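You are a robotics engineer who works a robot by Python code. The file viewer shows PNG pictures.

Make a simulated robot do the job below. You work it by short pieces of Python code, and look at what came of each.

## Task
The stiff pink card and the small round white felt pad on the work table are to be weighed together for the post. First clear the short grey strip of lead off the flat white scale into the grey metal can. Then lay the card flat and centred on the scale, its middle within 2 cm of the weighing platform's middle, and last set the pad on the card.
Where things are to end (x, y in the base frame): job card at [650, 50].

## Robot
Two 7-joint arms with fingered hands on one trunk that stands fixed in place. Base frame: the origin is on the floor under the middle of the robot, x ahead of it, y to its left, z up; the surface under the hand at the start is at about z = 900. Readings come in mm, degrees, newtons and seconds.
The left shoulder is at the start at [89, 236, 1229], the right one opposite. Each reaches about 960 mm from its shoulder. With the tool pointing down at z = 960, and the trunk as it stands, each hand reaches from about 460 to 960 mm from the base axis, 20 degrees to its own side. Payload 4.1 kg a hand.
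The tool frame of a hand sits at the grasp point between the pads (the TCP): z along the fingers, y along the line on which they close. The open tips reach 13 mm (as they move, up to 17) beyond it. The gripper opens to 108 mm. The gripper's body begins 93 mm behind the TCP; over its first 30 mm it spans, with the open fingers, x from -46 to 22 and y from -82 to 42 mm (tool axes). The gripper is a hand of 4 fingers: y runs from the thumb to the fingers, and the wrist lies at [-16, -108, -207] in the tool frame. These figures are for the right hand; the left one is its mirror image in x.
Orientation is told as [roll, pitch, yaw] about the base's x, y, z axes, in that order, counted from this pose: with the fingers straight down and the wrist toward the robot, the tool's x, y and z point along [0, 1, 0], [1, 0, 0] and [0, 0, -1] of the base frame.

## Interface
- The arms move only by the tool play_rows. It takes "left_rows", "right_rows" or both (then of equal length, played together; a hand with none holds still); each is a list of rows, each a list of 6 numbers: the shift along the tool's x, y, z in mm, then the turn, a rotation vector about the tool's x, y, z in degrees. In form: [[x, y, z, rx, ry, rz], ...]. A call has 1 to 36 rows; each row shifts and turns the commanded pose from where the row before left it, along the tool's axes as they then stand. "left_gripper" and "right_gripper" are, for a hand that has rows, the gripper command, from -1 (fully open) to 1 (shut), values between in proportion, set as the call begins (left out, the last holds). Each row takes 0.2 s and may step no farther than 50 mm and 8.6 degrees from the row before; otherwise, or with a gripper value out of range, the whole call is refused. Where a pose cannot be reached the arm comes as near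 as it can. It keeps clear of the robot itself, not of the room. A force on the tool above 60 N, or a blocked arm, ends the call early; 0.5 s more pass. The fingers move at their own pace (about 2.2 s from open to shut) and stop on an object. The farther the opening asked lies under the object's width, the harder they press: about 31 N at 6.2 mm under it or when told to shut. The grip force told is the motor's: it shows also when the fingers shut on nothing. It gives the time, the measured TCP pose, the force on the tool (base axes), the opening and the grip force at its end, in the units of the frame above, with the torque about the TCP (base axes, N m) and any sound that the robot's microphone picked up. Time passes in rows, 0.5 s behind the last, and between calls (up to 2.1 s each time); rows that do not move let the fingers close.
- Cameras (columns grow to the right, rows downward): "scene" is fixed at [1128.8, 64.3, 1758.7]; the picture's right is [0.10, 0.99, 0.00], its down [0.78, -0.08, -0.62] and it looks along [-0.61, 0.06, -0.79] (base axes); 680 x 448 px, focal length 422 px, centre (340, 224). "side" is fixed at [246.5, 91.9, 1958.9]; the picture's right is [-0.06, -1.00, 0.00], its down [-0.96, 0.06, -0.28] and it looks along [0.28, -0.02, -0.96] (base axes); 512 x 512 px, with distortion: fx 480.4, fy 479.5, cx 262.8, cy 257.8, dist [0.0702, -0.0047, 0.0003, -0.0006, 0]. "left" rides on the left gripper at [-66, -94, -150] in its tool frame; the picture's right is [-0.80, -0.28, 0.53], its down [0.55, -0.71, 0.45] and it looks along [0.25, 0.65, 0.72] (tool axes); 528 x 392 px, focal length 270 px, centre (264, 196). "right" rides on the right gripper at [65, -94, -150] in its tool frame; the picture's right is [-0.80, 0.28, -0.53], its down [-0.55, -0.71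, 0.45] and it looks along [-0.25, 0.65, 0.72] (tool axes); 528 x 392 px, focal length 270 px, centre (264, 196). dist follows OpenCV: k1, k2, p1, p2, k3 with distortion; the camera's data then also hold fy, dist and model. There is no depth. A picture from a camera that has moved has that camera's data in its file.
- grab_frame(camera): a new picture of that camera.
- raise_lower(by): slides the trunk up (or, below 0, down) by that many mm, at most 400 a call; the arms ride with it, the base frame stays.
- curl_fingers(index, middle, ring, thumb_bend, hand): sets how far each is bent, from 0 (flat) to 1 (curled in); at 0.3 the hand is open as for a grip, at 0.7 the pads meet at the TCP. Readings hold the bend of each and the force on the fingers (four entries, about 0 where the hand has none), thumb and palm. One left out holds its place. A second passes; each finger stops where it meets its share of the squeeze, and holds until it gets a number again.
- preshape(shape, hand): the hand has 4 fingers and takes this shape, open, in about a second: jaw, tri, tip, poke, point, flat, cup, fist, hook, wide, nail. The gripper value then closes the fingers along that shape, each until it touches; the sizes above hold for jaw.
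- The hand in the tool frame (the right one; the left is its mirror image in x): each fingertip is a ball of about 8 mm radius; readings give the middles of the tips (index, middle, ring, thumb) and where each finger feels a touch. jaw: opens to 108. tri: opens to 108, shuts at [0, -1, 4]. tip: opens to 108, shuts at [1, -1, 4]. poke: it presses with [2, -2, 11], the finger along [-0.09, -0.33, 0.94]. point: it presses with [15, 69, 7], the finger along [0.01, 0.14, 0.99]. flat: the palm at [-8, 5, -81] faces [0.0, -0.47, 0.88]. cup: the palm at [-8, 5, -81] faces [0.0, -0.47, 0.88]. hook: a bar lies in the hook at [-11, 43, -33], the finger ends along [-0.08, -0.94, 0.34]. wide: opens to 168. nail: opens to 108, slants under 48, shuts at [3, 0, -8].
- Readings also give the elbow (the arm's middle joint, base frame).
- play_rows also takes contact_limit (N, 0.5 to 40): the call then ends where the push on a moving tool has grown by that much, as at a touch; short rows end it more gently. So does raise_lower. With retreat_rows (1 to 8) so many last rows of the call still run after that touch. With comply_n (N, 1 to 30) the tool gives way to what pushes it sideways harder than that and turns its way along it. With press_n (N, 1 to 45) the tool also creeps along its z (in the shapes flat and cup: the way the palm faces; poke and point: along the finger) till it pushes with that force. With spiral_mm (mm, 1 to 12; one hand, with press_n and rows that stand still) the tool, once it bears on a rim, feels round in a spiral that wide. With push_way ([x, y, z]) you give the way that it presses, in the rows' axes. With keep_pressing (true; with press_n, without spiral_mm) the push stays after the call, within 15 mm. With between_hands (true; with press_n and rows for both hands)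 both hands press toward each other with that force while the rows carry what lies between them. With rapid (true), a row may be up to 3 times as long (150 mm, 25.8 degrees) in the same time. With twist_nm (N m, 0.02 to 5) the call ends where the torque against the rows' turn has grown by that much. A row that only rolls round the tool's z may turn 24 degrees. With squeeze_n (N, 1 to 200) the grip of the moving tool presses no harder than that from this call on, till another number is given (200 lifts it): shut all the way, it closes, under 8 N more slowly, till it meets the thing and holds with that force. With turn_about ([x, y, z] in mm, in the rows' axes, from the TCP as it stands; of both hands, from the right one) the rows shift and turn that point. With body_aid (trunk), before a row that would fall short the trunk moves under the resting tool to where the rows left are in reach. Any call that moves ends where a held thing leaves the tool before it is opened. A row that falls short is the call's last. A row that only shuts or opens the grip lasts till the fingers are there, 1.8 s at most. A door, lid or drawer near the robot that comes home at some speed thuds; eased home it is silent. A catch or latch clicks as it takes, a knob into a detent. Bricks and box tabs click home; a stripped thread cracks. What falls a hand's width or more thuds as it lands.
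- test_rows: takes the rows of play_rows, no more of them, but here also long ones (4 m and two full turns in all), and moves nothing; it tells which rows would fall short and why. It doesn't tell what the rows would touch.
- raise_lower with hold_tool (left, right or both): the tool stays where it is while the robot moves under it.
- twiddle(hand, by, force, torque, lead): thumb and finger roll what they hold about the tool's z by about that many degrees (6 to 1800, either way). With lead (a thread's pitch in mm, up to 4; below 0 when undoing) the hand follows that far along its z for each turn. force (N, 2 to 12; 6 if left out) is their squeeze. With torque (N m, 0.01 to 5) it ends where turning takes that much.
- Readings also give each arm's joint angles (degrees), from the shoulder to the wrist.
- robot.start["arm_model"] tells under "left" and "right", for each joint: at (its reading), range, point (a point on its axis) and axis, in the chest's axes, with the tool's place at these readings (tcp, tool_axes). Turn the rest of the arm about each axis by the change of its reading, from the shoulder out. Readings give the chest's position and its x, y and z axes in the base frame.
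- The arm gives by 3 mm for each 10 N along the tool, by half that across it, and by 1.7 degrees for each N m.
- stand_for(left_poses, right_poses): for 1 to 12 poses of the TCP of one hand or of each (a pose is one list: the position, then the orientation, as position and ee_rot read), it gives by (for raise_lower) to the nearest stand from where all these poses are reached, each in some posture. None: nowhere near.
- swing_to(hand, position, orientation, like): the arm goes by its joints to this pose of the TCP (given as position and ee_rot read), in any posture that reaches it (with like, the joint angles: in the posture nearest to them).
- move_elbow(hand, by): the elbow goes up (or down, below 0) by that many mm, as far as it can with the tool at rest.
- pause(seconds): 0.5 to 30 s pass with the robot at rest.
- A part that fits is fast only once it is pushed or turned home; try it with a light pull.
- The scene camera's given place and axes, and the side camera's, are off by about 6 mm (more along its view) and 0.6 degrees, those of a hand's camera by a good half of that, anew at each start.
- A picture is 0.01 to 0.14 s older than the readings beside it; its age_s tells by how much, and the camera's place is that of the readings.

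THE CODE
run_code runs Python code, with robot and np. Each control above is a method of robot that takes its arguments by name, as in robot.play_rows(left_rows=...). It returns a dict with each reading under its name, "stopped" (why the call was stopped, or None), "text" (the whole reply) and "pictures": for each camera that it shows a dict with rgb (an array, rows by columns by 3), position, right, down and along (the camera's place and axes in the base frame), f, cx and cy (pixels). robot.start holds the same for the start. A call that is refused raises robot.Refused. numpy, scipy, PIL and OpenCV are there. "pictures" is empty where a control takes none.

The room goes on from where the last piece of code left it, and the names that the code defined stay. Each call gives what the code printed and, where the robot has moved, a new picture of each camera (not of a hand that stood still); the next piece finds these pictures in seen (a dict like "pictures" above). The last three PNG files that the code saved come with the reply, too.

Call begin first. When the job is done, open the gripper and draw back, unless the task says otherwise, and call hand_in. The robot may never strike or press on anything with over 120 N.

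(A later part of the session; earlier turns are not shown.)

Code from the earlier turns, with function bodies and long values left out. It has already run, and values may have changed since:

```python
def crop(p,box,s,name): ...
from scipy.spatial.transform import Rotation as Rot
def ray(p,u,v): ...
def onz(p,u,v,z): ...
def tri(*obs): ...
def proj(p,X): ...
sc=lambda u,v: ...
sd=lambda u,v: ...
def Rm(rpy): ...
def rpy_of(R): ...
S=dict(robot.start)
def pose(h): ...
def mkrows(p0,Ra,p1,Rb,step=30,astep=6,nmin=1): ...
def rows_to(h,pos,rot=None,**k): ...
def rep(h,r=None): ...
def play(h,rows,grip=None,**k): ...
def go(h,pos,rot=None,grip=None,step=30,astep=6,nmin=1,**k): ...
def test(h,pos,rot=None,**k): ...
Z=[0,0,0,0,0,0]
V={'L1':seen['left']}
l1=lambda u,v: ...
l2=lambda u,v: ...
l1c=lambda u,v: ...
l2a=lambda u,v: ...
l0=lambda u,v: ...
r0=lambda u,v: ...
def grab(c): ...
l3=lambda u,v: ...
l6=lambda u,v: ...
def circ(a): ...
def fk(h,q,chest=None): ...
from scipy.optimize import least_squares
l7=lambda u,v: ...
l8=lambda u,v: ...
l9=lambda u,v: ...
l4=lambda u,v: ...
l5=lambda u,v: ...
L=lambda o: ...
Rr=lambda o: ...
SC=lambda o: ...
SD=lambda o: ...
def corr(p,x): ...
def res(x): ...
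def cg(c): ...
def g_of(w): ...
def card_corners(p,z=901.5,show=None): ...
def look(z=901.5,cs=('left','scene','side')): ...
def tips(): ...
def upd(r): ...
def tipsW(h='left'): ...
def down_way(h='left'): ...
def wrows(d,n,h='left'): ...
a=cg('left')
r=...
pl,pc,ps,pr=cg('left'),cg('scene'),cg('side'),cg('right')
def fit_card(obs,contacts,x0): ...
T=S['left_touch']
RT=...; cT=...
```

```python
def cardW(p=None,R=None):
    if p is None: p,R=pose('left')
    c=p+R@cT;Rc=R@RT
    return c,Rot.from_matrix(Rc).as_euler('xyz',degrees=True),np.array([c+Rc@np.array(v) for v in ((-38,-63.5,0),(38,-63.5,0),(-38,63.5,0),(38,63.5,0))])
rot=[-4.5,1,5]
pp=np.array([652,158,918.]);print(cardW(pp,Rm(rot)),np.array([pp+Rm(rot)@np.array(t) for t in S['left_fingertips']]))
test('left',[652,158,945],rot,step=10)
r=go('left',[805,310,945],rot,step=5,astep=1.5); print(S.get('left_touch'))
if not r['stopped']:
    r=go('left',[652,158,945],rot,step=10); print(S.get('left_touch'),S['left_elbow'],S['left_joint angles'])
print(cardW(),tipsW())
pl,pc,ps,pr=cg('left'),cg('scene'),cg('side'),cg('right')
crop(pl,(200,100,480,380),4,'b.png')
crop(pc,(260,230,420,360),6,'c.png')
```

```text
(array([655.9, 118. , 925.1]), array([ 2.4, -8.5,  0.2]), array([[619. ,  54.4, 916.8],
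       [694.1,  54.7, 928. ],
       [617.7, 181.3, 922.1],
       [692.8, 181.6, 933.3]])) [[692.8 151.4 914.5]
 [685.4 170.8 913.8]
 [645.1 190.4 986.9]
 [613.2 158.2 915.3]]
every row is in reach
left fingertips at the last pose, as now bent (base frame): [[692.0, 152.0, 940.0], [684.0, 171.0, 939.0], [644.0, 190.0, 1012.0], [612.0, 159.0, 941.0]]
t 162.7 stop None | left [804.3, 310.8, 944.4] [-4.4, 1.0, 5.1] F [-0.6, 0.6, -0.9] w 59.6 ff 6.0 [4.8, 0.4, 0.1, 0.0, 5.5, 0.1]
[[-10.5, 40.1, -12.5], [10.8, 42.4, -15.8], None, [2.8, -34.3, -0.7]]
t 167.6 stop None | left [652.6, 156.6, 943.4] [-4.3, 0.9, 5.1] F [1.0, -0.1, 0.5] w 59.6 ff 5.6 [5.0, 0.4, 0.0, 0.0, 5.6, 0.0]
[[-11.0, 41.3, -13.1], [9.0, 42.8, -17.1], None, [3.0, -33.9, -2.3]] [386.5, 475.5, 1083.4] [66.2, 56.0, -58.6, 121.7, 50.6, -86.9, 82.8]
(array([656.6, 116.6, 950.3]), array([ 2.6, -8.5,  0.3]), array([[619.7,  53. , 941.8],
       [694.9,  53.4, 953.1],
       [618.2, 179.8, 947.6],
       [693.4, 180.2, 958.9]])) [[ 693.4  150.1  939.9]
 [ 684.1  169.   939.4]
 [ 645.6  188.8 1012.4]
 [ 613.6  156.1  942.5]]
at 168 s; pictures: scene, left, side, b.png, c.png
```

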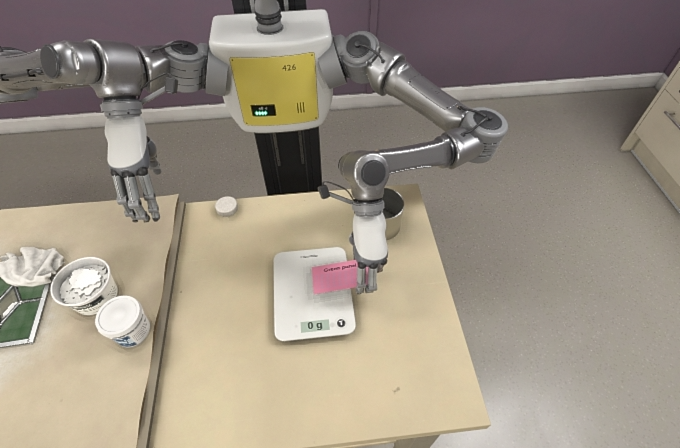

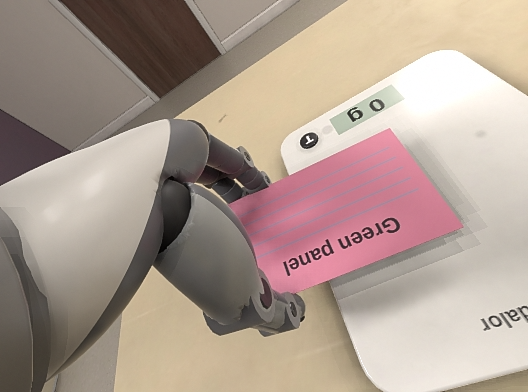

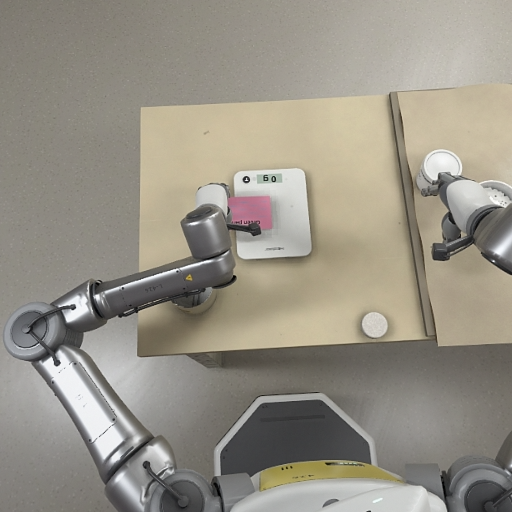

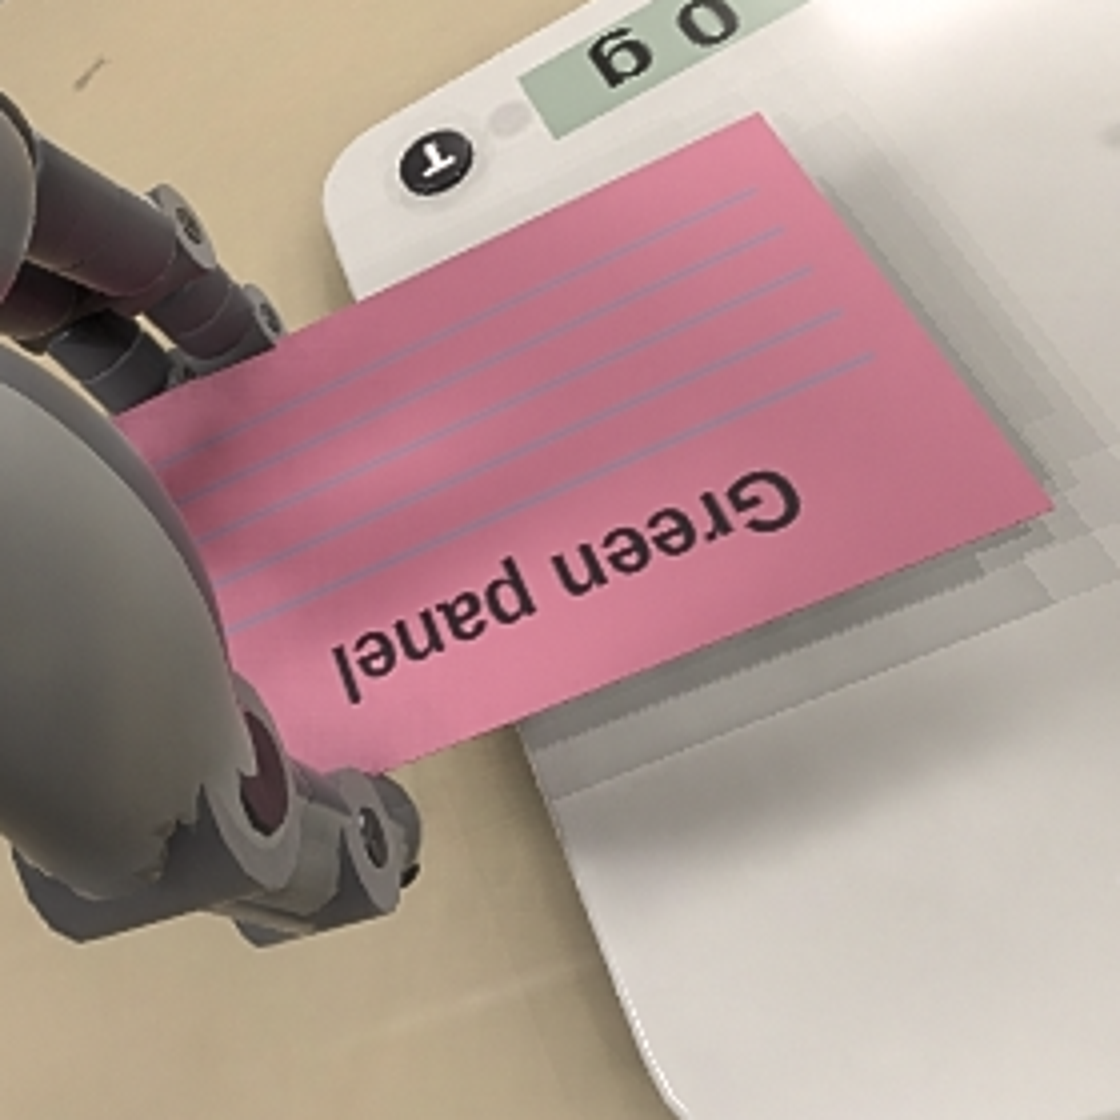

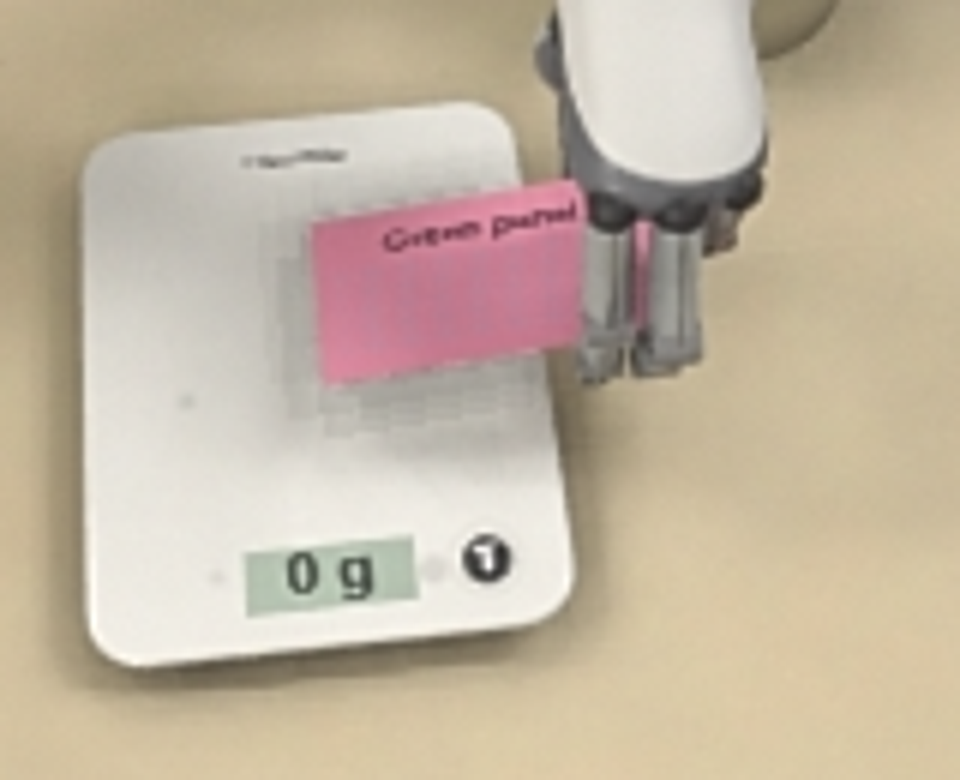

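```python
print([onz(pl,200+u/4,100+v/4,918) for u,v in ((355,298),(520,730),(640,1040))])
r=go('left',[652,155,928],rot,step=3,contact_limit=2)
r=go('left',[652,155,917],rot,step=1.2,contact_limit=1.5)
print(S.get('left_touch'),tipsW())
pl,pc=cg('left'),cg('scene')
crop(pl,(200,80,480,360),4,'b.png')
crop(pc,(260,230,420,360),6,'c.png')
```

```text
[array([727.9, 134.1, 918. ]), array([625.4, 134.2, 918. ]), array([579.5, 134. , 918. ])]
t 169.3 stop None | left [650.7, 154.8, 928.9] [-4.4, 0.9, 5.0] F [-0.7, 0.5, 0.1] w 59.1 ff 5.3 [4.9, 0.4, 0.1, 0.1, 5.5, 0.0]
t 171.8 stop None | left [653.5, 154.8, 917.1] [-4.4, 0.9, 5.0] F [-0.7, -0.8, -0.5] w 59.5 ff 6.1 [4.7, 0.9, 0.1, 0.0, 5.5, 0.0]
[[-11.2, 39.7, -14.6], [9.8, 42.5, -17.1], None, [3.0, -33.1, -2.5]] [[694.3 148.2 913.6]
 [685.3 166.9 912.7]
 [646.5 187.1 986.1]
 [614.1 155.1 915. ]]
at 172 s; pictures: scene, left, side, b.png, c.png
```

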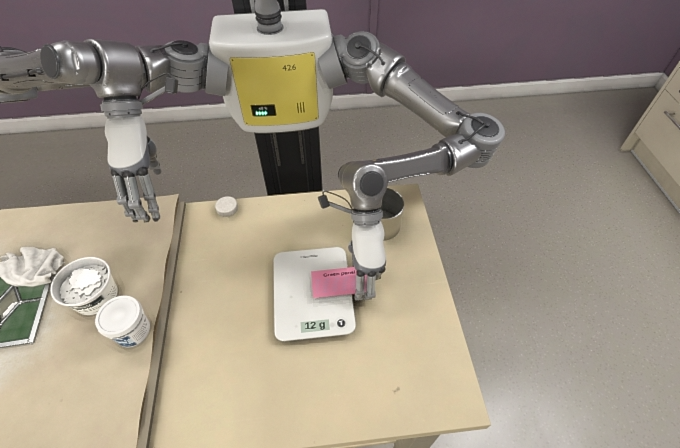

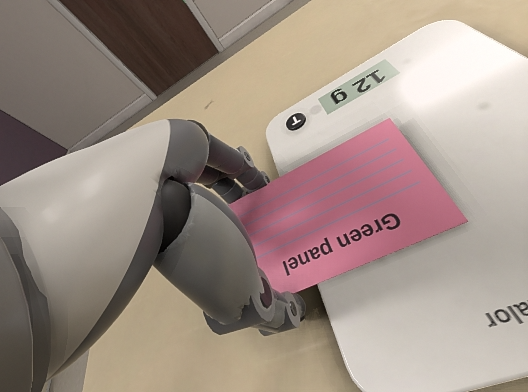

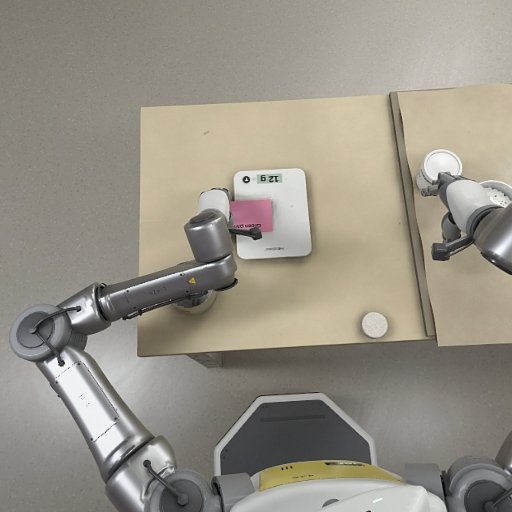

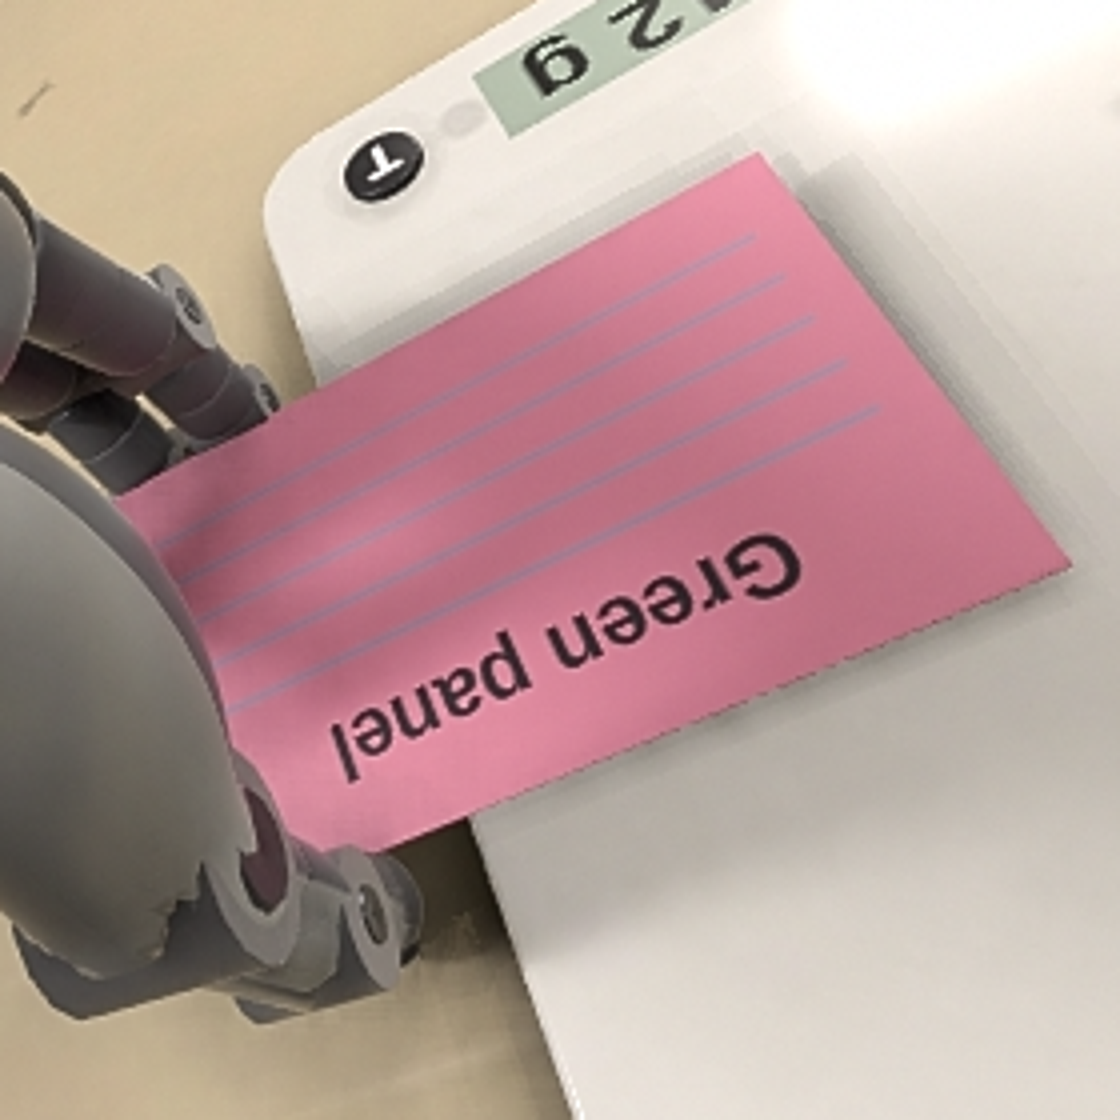

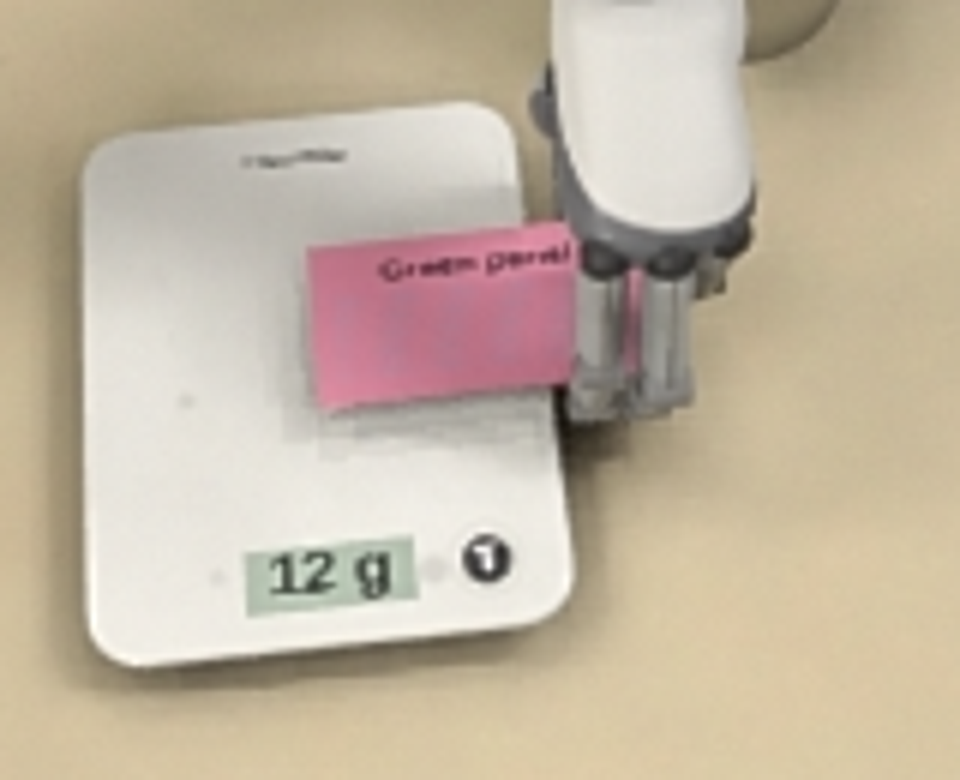

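```python
for w in (66,72,79,88,102):
    r=play('left',[Z]*3,grip=g_of(w)); print(S.get('left_touch'))
look(z=919.5)
pl,pc=cg('left'),cg('scene')
crop(pl,(200,80,480,360),4,'b.png')
crop(pc,(260,230,420,360),6,'c.png')
```

```text
t 173.3 stop None | left [653.5, 154.8, 917.1] [-4.4, 0.9, 5.0] F [0.8, 0.1, 0.1] w 65.4 ff 0.1 [0.4, 0.1, 0.0, 0.0, 0.5, 0.0]
[[-10.4, 39.5, -11.4], None, None, [2.6, -34.8, -2.7]]
t 174.3 stop None | left [653.5, 154.8, 917.1] [-4.4, 0.9, 5.0] F [-0.9, 0.0, -0.2] w 70.0 ff 0.1 [0.1, 0.1, 0.0, 0.0, 0.1, 0.0]
None
t 175.5 stop None | left [653.5, 154.8, 917.1] [-4.4, 0.9, 5.0] F [-0.5, -0.4, -0.2] w 75.7 ff 0.0 [0.0, 0.0, 0.0, 0.0, 0.0, 0.1]
None
t 176.7 stop None | left [653.5, 154.8, 917.1] [-4.4, 0.9, 5.0] F [-0.8, 0.0, -0.3] w 86.1 ff 0.1 [0.1, 0.0, 0.1, 0.0, 0.0, 0.0]
None
t 177.9 stop None | left [653.5, 154.8, 917.1] [-4.4, 0.9, 5.1] F [0.5, -0.1, 0.3] w 100.5 ff 0.1 [0.1, 0.1, 0.0, 0.0, 0.0, 0.0]
None
left {'c': (654.3, 112.6), 'w': 76.5, 'h': 122.1, 'ang': 1.9, 'x': (614.8, 693.9), 'y': (50.3, 174.8)}
scene {'c': (653.6, 102.2), 'w': 77.1, 'h': 100.4, 'ang': 1.8, 'x': (613.7, 693.2), 'y': (51.7, 151.6)}
side {'c': (655.2, 98.6), 'w': 73.9, 'h': 92.0, 'ang': 2.0, 'x': (619.4, 692.6), 'y': (52.3, 145.5)}
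at 178 s; pictures: scene, left, side, b.png, c.png
```

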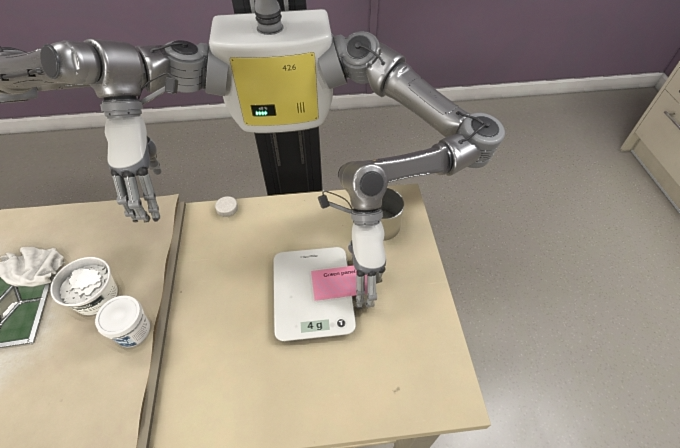

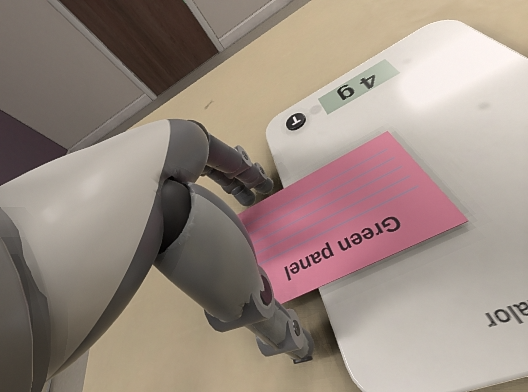

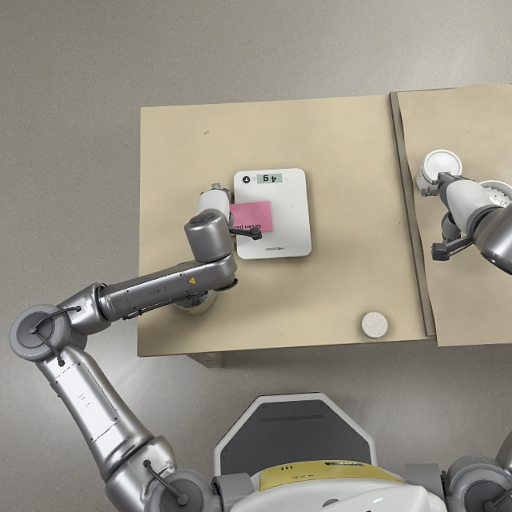

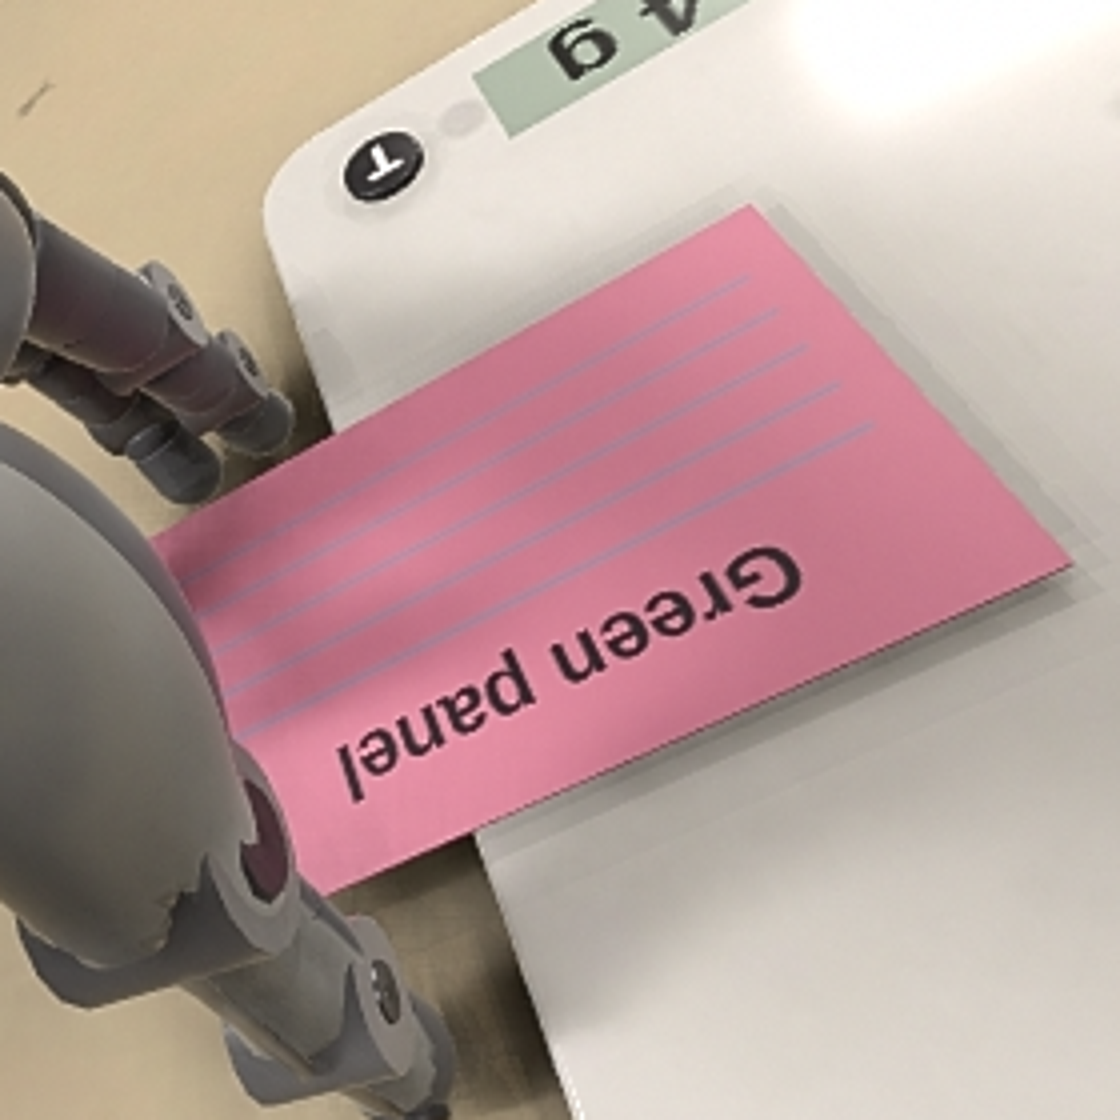

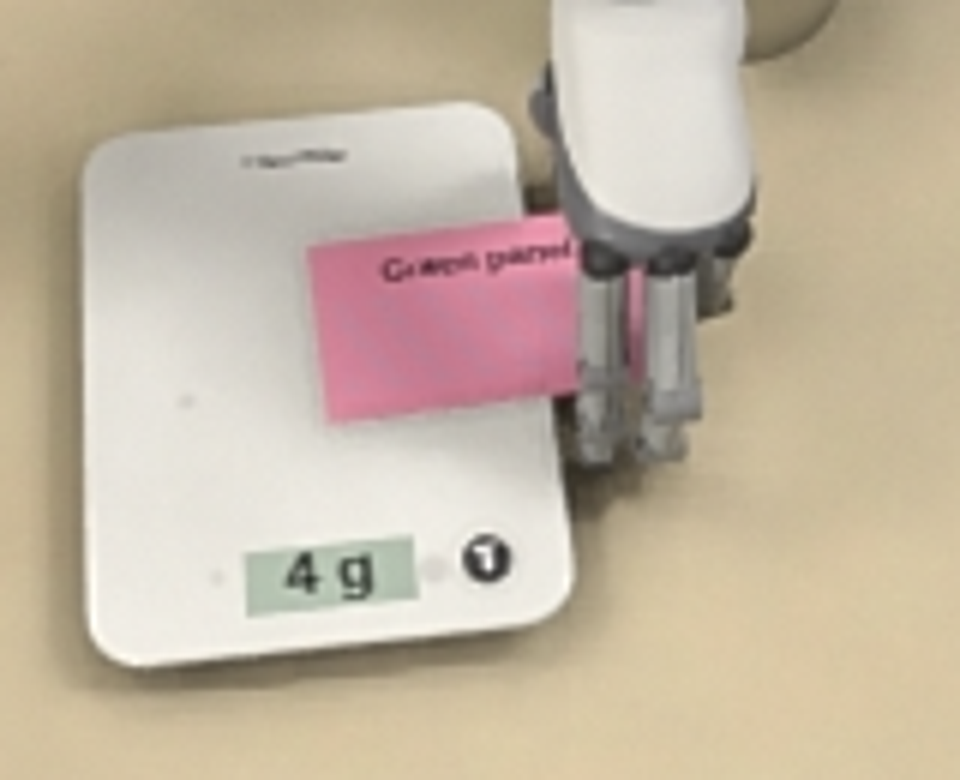

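```python
r=play('left',wrows([0,0,20],5)+wrows([0,0,70],5))
upd(robot.preshape(shape='flat',hand='left'))
test('left',[554,86,1000],[0,20,0],step=15,astep=4)
r=go('left',[554,86,1000],[0,20,0],step=15,astep=4)
upd(robot.curl_fingers(hand='left',index=0.1,ring=0.08))
upd(robot.curl_fingers(hand='left',index=0.14,ring=0.11)); print(tipsW(),S['left_elbow'],S['left_joint angles'])
look(z=919.5)
```

```text
t 180.3 stop None | left [653.2, 155.7, 1007.4] [-4.4, 0.9, 5.0] F [0.4, 0.5, -0.1] w 100.5 ff 0.0 [0.0, 0.0, 0.1, 0.0, 0.0, 0.0]
every row is in reach
left fingertips at the last pose, as now bent (base frame): [[659.0, 74.0, 988.0], [665.0, 97.0, 979.0], [655.0, 123.0, 985.0], [610.0, 72.0, 1008.0]]
t 183.5 stop None | left [552.6, 85.1, 1000.6] [-0.1, 20.0, 0.1] F [-0.6, 0.1, 0.7] w 104.0 ff 0.1 [0.0, 0.1, 0.0, 0.0, 0.1, 0.0]
[[ 638.2   74.5  979.9]
 [ 666.6   96.6  981.1]
 [ 641.4  117.3  981.8]
 [ 612.1   71.9 1010.7]] [423.1, 423.5, 1155.7] [81.2, 50.7, -57.9, 123.5, 81.7, -99.0, 87.4]
left {'c': (653.5, 114.0), 'w': 76.4, 'h': 126.3, 'ang': 2.0, 'x': (614.2, 693.5), 'y': (50.0, 176.1)}
scene {'c': (654.5, 114.9), 'w': 76.7, 'h': 126.7, 'ang': 2.2, 'x': (615.2, 693.4), 'y': (50.5, 178.8)}
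side {'c': (652.7, 166.9), 'w': 25.5, 'h': 74.0, 'ang': 86.6, 'x': (615.3, 689.8), 'y': (152.1, 178.3)}
at 186 s; pictures: scene, left, side
```

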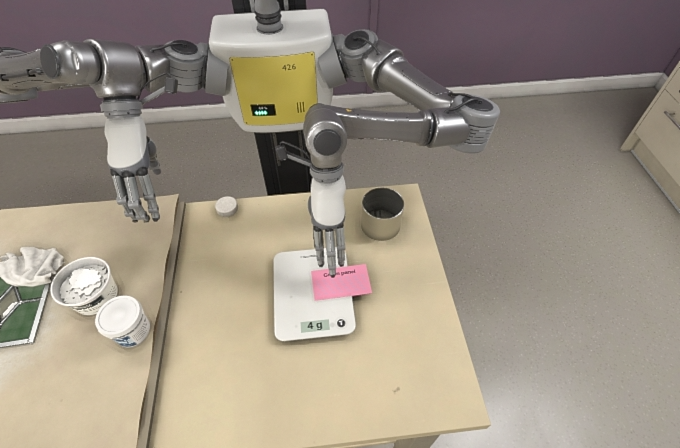

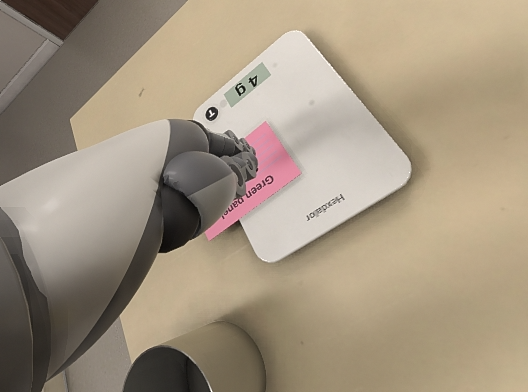

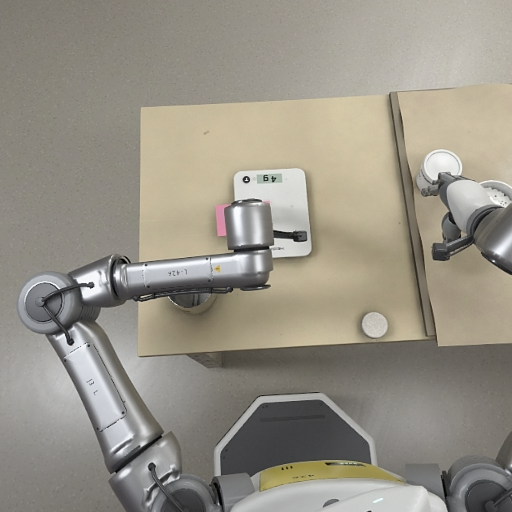

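```python
r=go('left',[553,84,958],[0,20,0],step=8,contact_limit=2.5)
r=go('left',[553,84,940],[0,20,0],step=1.5,contact_limit=1.5)
r=play('left',[Z]*4,press_n=2.5,push_way=down_way()); print(tipsW(),S.get('left_touch'))
r=play('left',wrows([0,-56,0],12),press_n=2.5,push_way=down_way()); print(S.get('left_touch'))
look(z=919.5)
crop(grab('scene'),(260,230,420,360),6,'c.png')
```

```text
t 188.4 stop None | left [553.6, 85.1, 957.4] [0.0, 20.0, -0.3] F [-0.1, 0.1, 0.2] w 23.4 ff 0.1 [0.0, 0.0, 0.0, 0.0, 0.1, 0.1]
t 190.8 stop stopped in row 10 (left hand): the force on the tool changed by as much as was asked; the commanded pose now lies on the row's line, as far along as the tool got | left [554.3, 83.8, 948.7] [-0.1, 20.0, -0.2] F [-0.4, -0.6, 0.1] w 25.7 ff 0.0 [0.3, 0.0, 0.2, 0.0, 0.0, 0.1]
t 192.2 stop None | left [553.5, 82.6, 945.8] [-0.2, 19.9, -0.3] F [1.4, 0.9, 1.5] w 24.5 ff 0.6 [1.4, 0.4, 0.2, 0.0, 0.1, 0.0]
[[639.7  71.2 925.3]
 [668.5  93.2 926.7]
 [642.9 114.1 927.3]
 [613.2  68.9 956.3]] [[-10.9, 89.7, -5.2], [10.7, 117.2, -15.0], None, None]
t 195.0 stop None | left [552.6, 26.7, 946.2] [-0.2, 19.9, -0.2] F [0.2, 0.7, 2.4] w 23.9 ff 1.5 [2.3, 0.1, 0.0, 0.0, 0.0, 0.0]
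[[-11.9, 89.6, -4.0], None, None, None]
left {'c': (658.0, 18.6), 'w': 41.8, 'h': 76.0, 'ang': -87.5, 'x': (620.3, 696.4), 'y': (-3.0, 41.1)}
scene {'c': (655.6, 60.2), 'w': 75.5, 'h': 126.9, 'ang': 2.2, 'x': (615.8, 695.1), 'y': (-3.0, 124.5)}
side {'c': (655.9, 60.3), 'w': 74.6, 'h': 125.3, 'ang': 1.8, 'x': (617.1, 694.0), 'y': (-1.5, 123.1)}
at 195 s; pictures: scene, left, side, c.png
```

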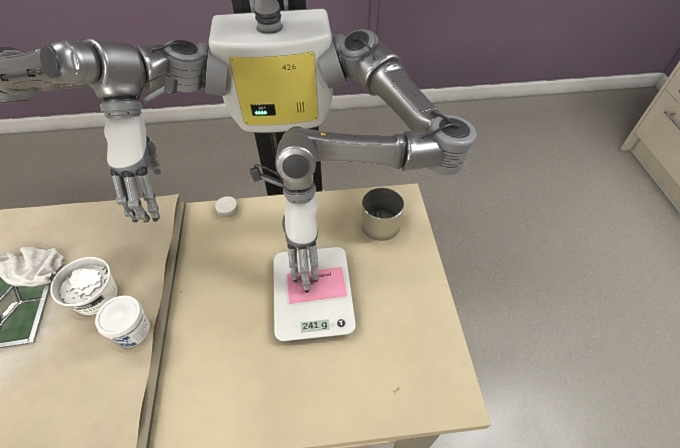

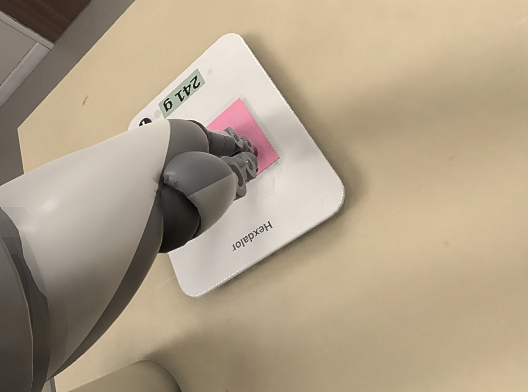

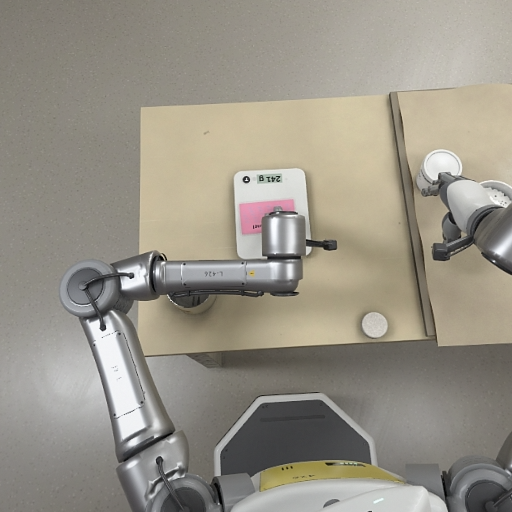

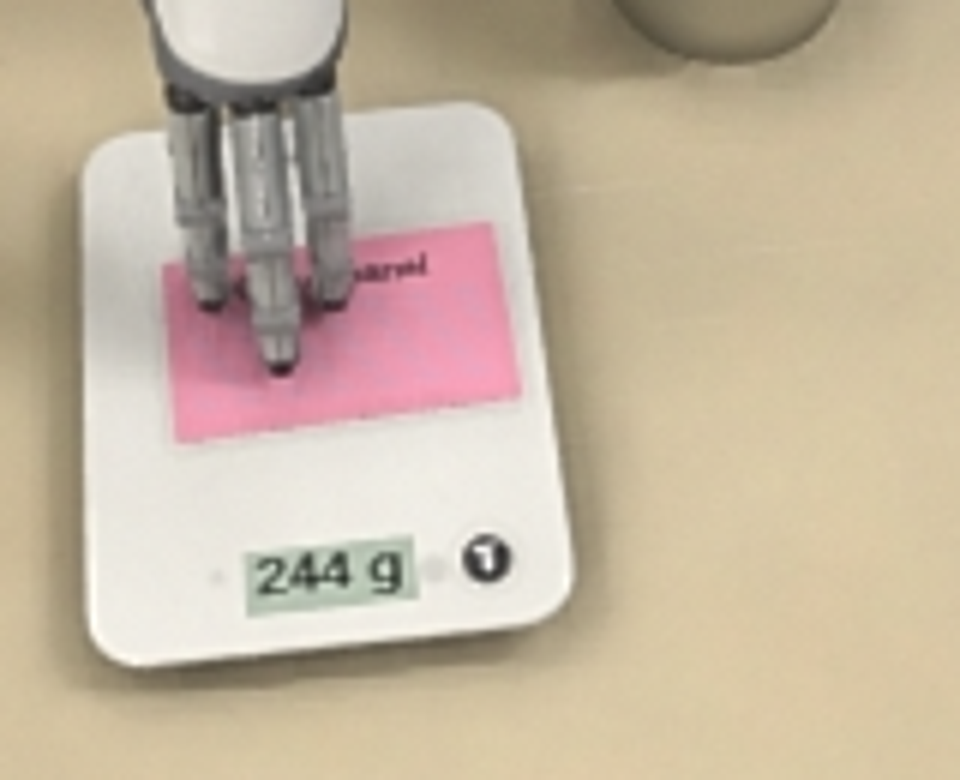

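```python
r=play('left',wrows([0,-9,0],4),press_n=2.5,push_way=down_way())
r=play('left',wrows([0,0,8],4)+wrows([0,0,72],6))
look(z=919.5)
r=go('left',[560,330,1120],[0,0,0],step=20,astep=4)
look(z=919.5)
crop(grab('scene'),(260,230,420,360),6,'c.png')
crop(grab('side'),(220,155,330,275),8,'b.png')
for ps in ([[393,-156,908,0,0,0]],[[393,-156,908,0,0,45]],[[393,-156,908,0,0,90]],[[655,50,926,0,0,45]],[[655,50,926,0,0,90]]):
    print(ps,robot.stand_for(right_poses=ps)['text'])
```

```text
t 196.7 stop None | left [552.5, 18.5, 945.6] [-0.2, 19.9, -0.3] F [0.4, 0.3, 2.4] w 24.1 ff 1.2 [2.5, 0.0, 0.0, 0.1, 0.0, 0.0]
t 199.5 stop None | left [554.0, 19.5, 1025.4] [-0.1, 20.1, -0.2] F [0.1, -0.3, 0.1] w 23.9 ff 0.0 [0.0, 0.1, 0.0, 0.0, 0.0, 0.0]
left {'c': (657.4, 48.9), 'w': 76.3, 'h': 126.8, 'ang': 1.0, 'x': (618.4, 696.5), 'y': (-15.0, 111.8)}
scene {'c': (656.2, 49.3), 'w': 75.8, 'h': 127.1, 'ang': 1.4, 'x': (617.0, 695.4), 'y': (-14.1, 113.5)}
side {'c': (655.6, 87.8), 'w': 49.9, 'h': 75.0, 'ang': -89.0, 'x': (618.2, 693.0), 'y': (62.9, 113.1)}
t 204.0 stop None | left [559.4, 330.3, 1120.8] [-0.2, 0.2, -0.1] F [0.4, 0.4, -0.5] w 23.9 ff 0.0 [0.1, 0.1, 0.0, 0.0, 0.0, 0.0]
left {'c': (656.5, 63.3), 'w': 76.2, 'h': 101.3, 'ang': 0.9, 'x': (617.7, 695.5), 'y': (13.2, 114.2)}
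scene {'c': (656.3, 49.3), 'w': 75.6, 'h': 127.1, 'ang': 1.4, 'x': (617.3, 695.4), 'y': (-14.1, 113.5)}
side {'c': (656.4, 49.8), 'w': 75.1, 'h': 125.4, 'ang': 1.1, 'x': (618.2, 694.0), 'y': (-13.4, 113.0)}
[[393, -156, 908, 0, 0, 0]] by: -200.0
[[393, -156, 908, 0, 0, 45]] by: 0.0
[[393, -156, 908, 0, 0, 90]] by: 0.0
[[655, 50, 926, 0, 0, 45]] by: 0.0
[[655, 50, 926, 0, 0, 90]] by: 0.0
at 204 s; pictures: scene, left, side, c.png, b.png
```

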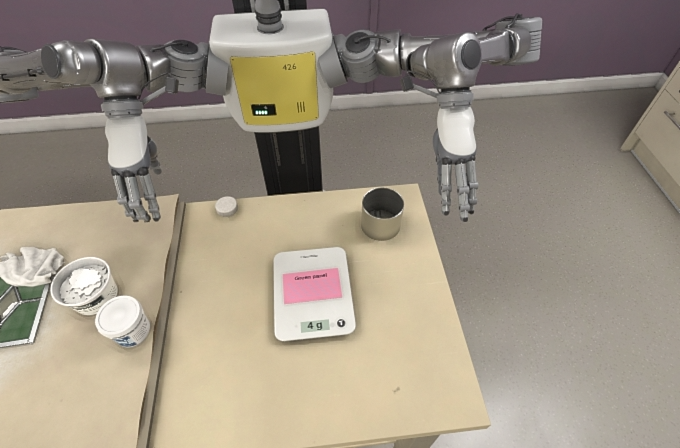

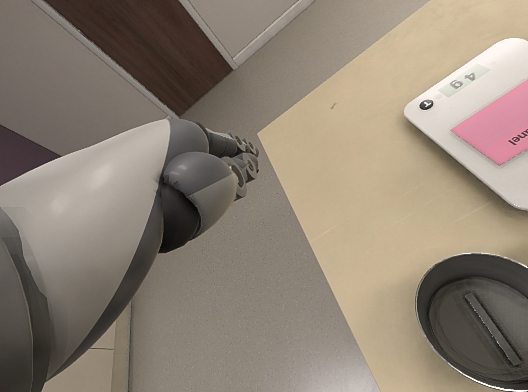

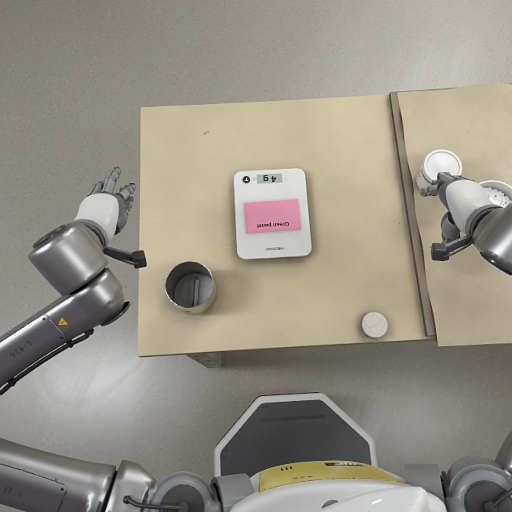

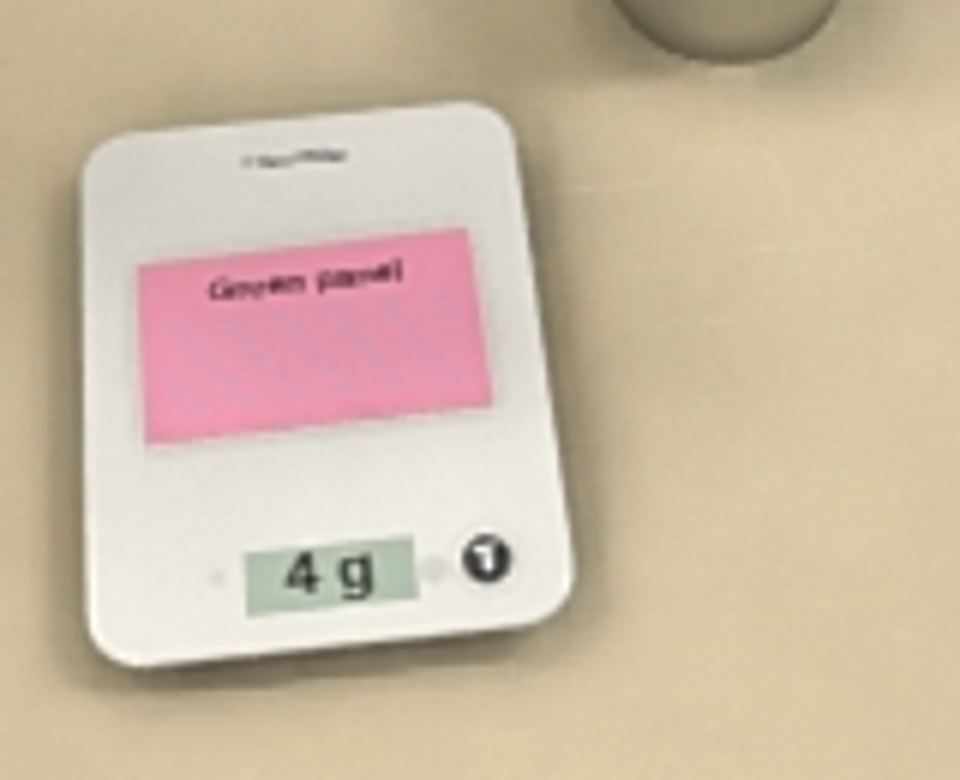

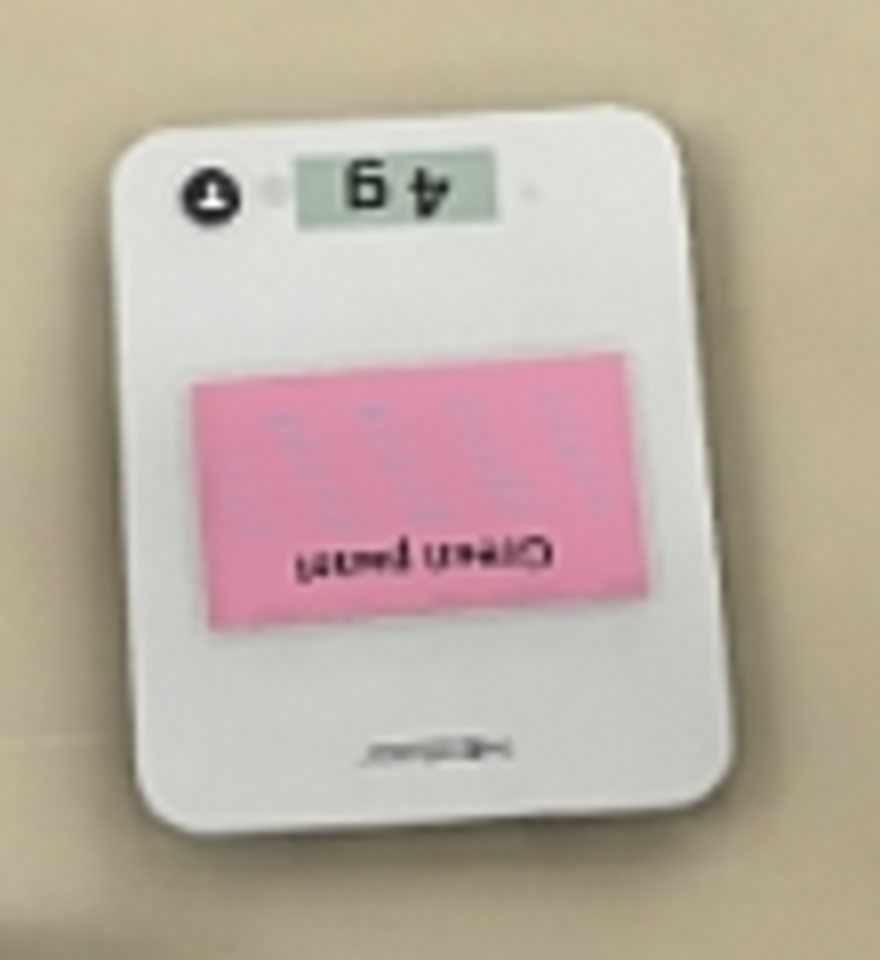

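```python
t=test('right',[410,-165,1030],[0,0,80],step=20,astep=5)
if 'every row' in t['text']:
    r=go('right',[410,-165,1030],[0,0,80],step=20,astep=5)
    print(S['right_elbow'],S['right_joint angles'])
    test('right',[393,-156,908],[0,0,80],step=20,astep=5)
    V['R1']=grab('right')
```

```text
right hand would fall short: row 13, 14, 15, 16, 17 (row 13: joint 7 at its end (1 is at the shoulder); short by 9.0 mm and 5.0 degrees; another posture of the arm reaches the last pose; with body_aid the robot looks for a place from which the rows are in reach)
right fingertips at the last pose, as now bent (base frame): [[410.0, -103.0, 1026.0], [429.0, -106.0, 1026.0], [447.0, -109.0, 1030.0], [405.0, -226.0, 1028.0]]
at 204 s; pictures: scene, side
```

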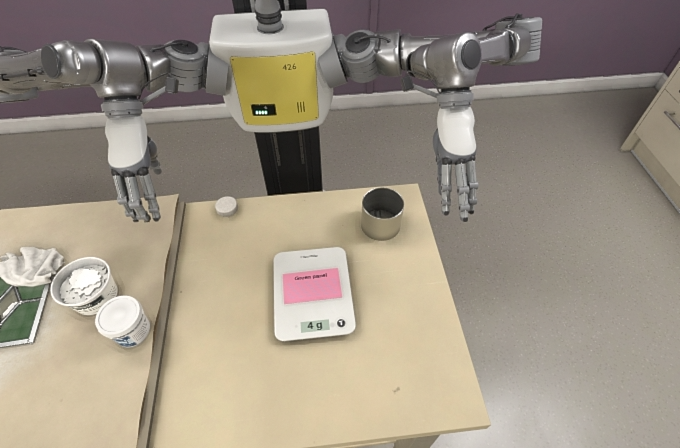

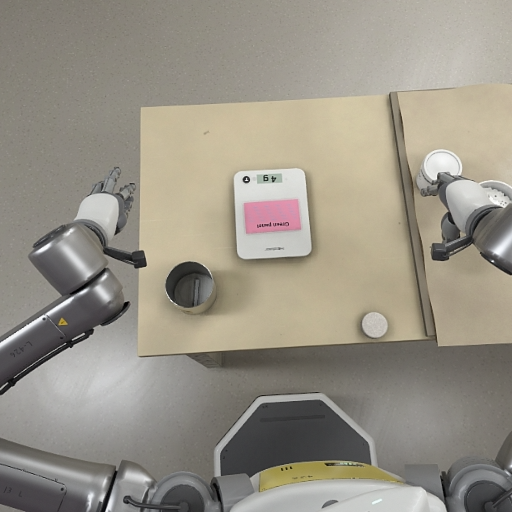

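```python
t=test('right',[560,-340,1200],[0,0,0],step=20)
if 'every row' in t['text']: r=go('right',[560,-340,1200],[0,0,0],step=20)
upd(robot.preshape(shape='tri',hand='left'))
p,R=pose('left')
rows=mkrows(p,R,[560,100,1100],Rm([0,0,-60]),step=30,astep=6)+mkrows([560,100,1100],Rm([0,0,-60]),[400,-140,1030],Rm([0,0,-90]),step=30,astep=6)+mkrows([400,-140,1030],Rm([0,0,-90]),[393,-156,908],Rm([0,0,-90]),step=30)
print(len(rows),robot.test_rows(left_rows=rows)['text'])
```

```text
every row is in reach
right fingertips at the last pose, as now bent (base frame): [[620.0, -331.0, 1196.0], [621.0, -350.0, 1196.0], [621.0, -368.0, 1200.0], [498.0, -347.0, 1198.0]]
t 206.5 stop None | right [557.9, -340.6, 1200.7] [0.0, 0.1, 0.0] F [0.2, -0.9, -1.2] w 107.8 ff 0.0 [0.0, 0.0, 0.1, 0.0, 0.0, 0.0]
25 every row is in reach
left fingertips at the last pose, as now bent (base frame): [[386.0, -217.0, 902.0], [404.0, -218.0, 901.0], [421.0, -148.0, 962.0], [401.0, -96.0, 903.0]]
at 207 s; pictures: scene, right, left, side
```

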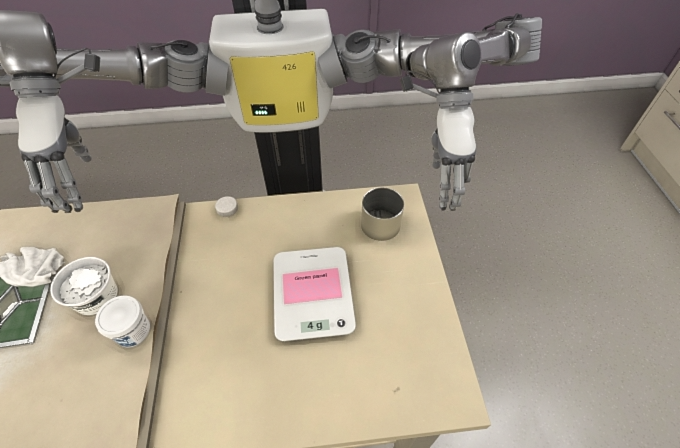

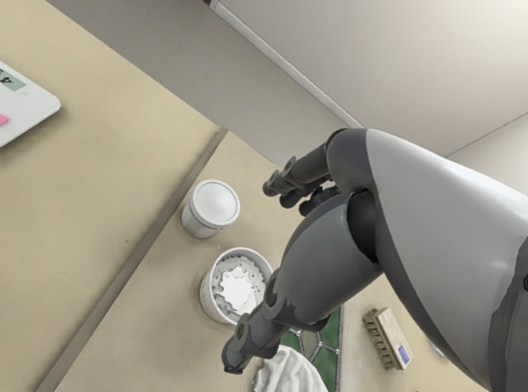

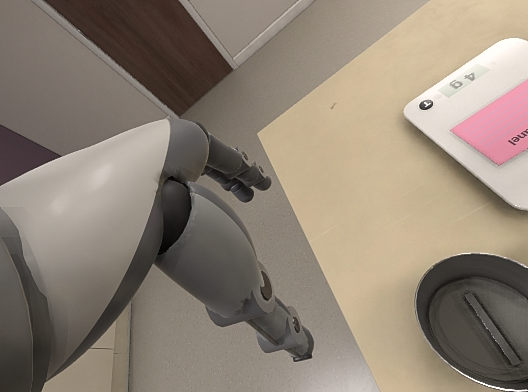

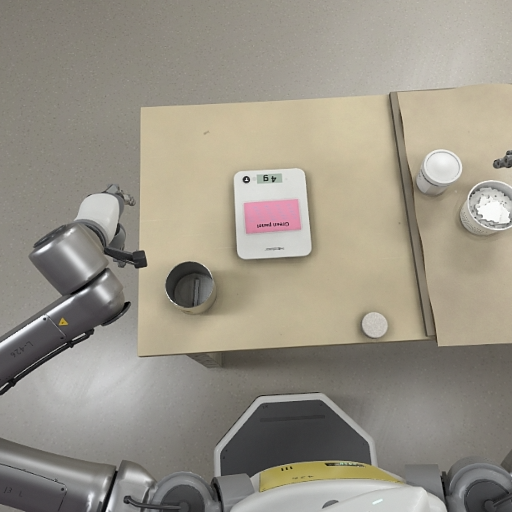

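```python
r=go('left',[560,100,1100],[0,0,-60],step=25,astep=5); print(S['left_elbow'],S['left_joint angles'])
r=go('left',[400,-140,1030],[0,0,-90],step=22,astep=5); print(S['left_elbow'],S['left_joint angles'])
V['P1']=cg('left')
crop(V['P1'],(220,170,400,350),5,'a.png')
```

```text
t 210.9 stop None | left [560.5, 100.4, 1098.3] [0.3, 0.1, -59.8] F [0.1, -0.2, 0.0] w 104.4 ff 0.0 [0.0, 0.0, 0.0, 0.1, 0.1, 0.0]
[373.5, 488.8, 1175.7] [79.5, 62.6, -44.7, 122.8, 95.6, -73.9, 20.7]
t 214.3 stop None | left [400.9, -141.0, 1030.9] [-0.4, 0.1, -90.0] F [-0.2, -0.3, -0.8] w 104.4 ff 0.0 [0.0, 0.1, 0.0, 0.1, 0.0, 0.1]
[470.1, 291.8, 1146.4] [86.1, 30.6, -56.6, 129.2, 83.8, -68.7, 27.8]
at 214 s; pictures: scene, left, side, a.png
```

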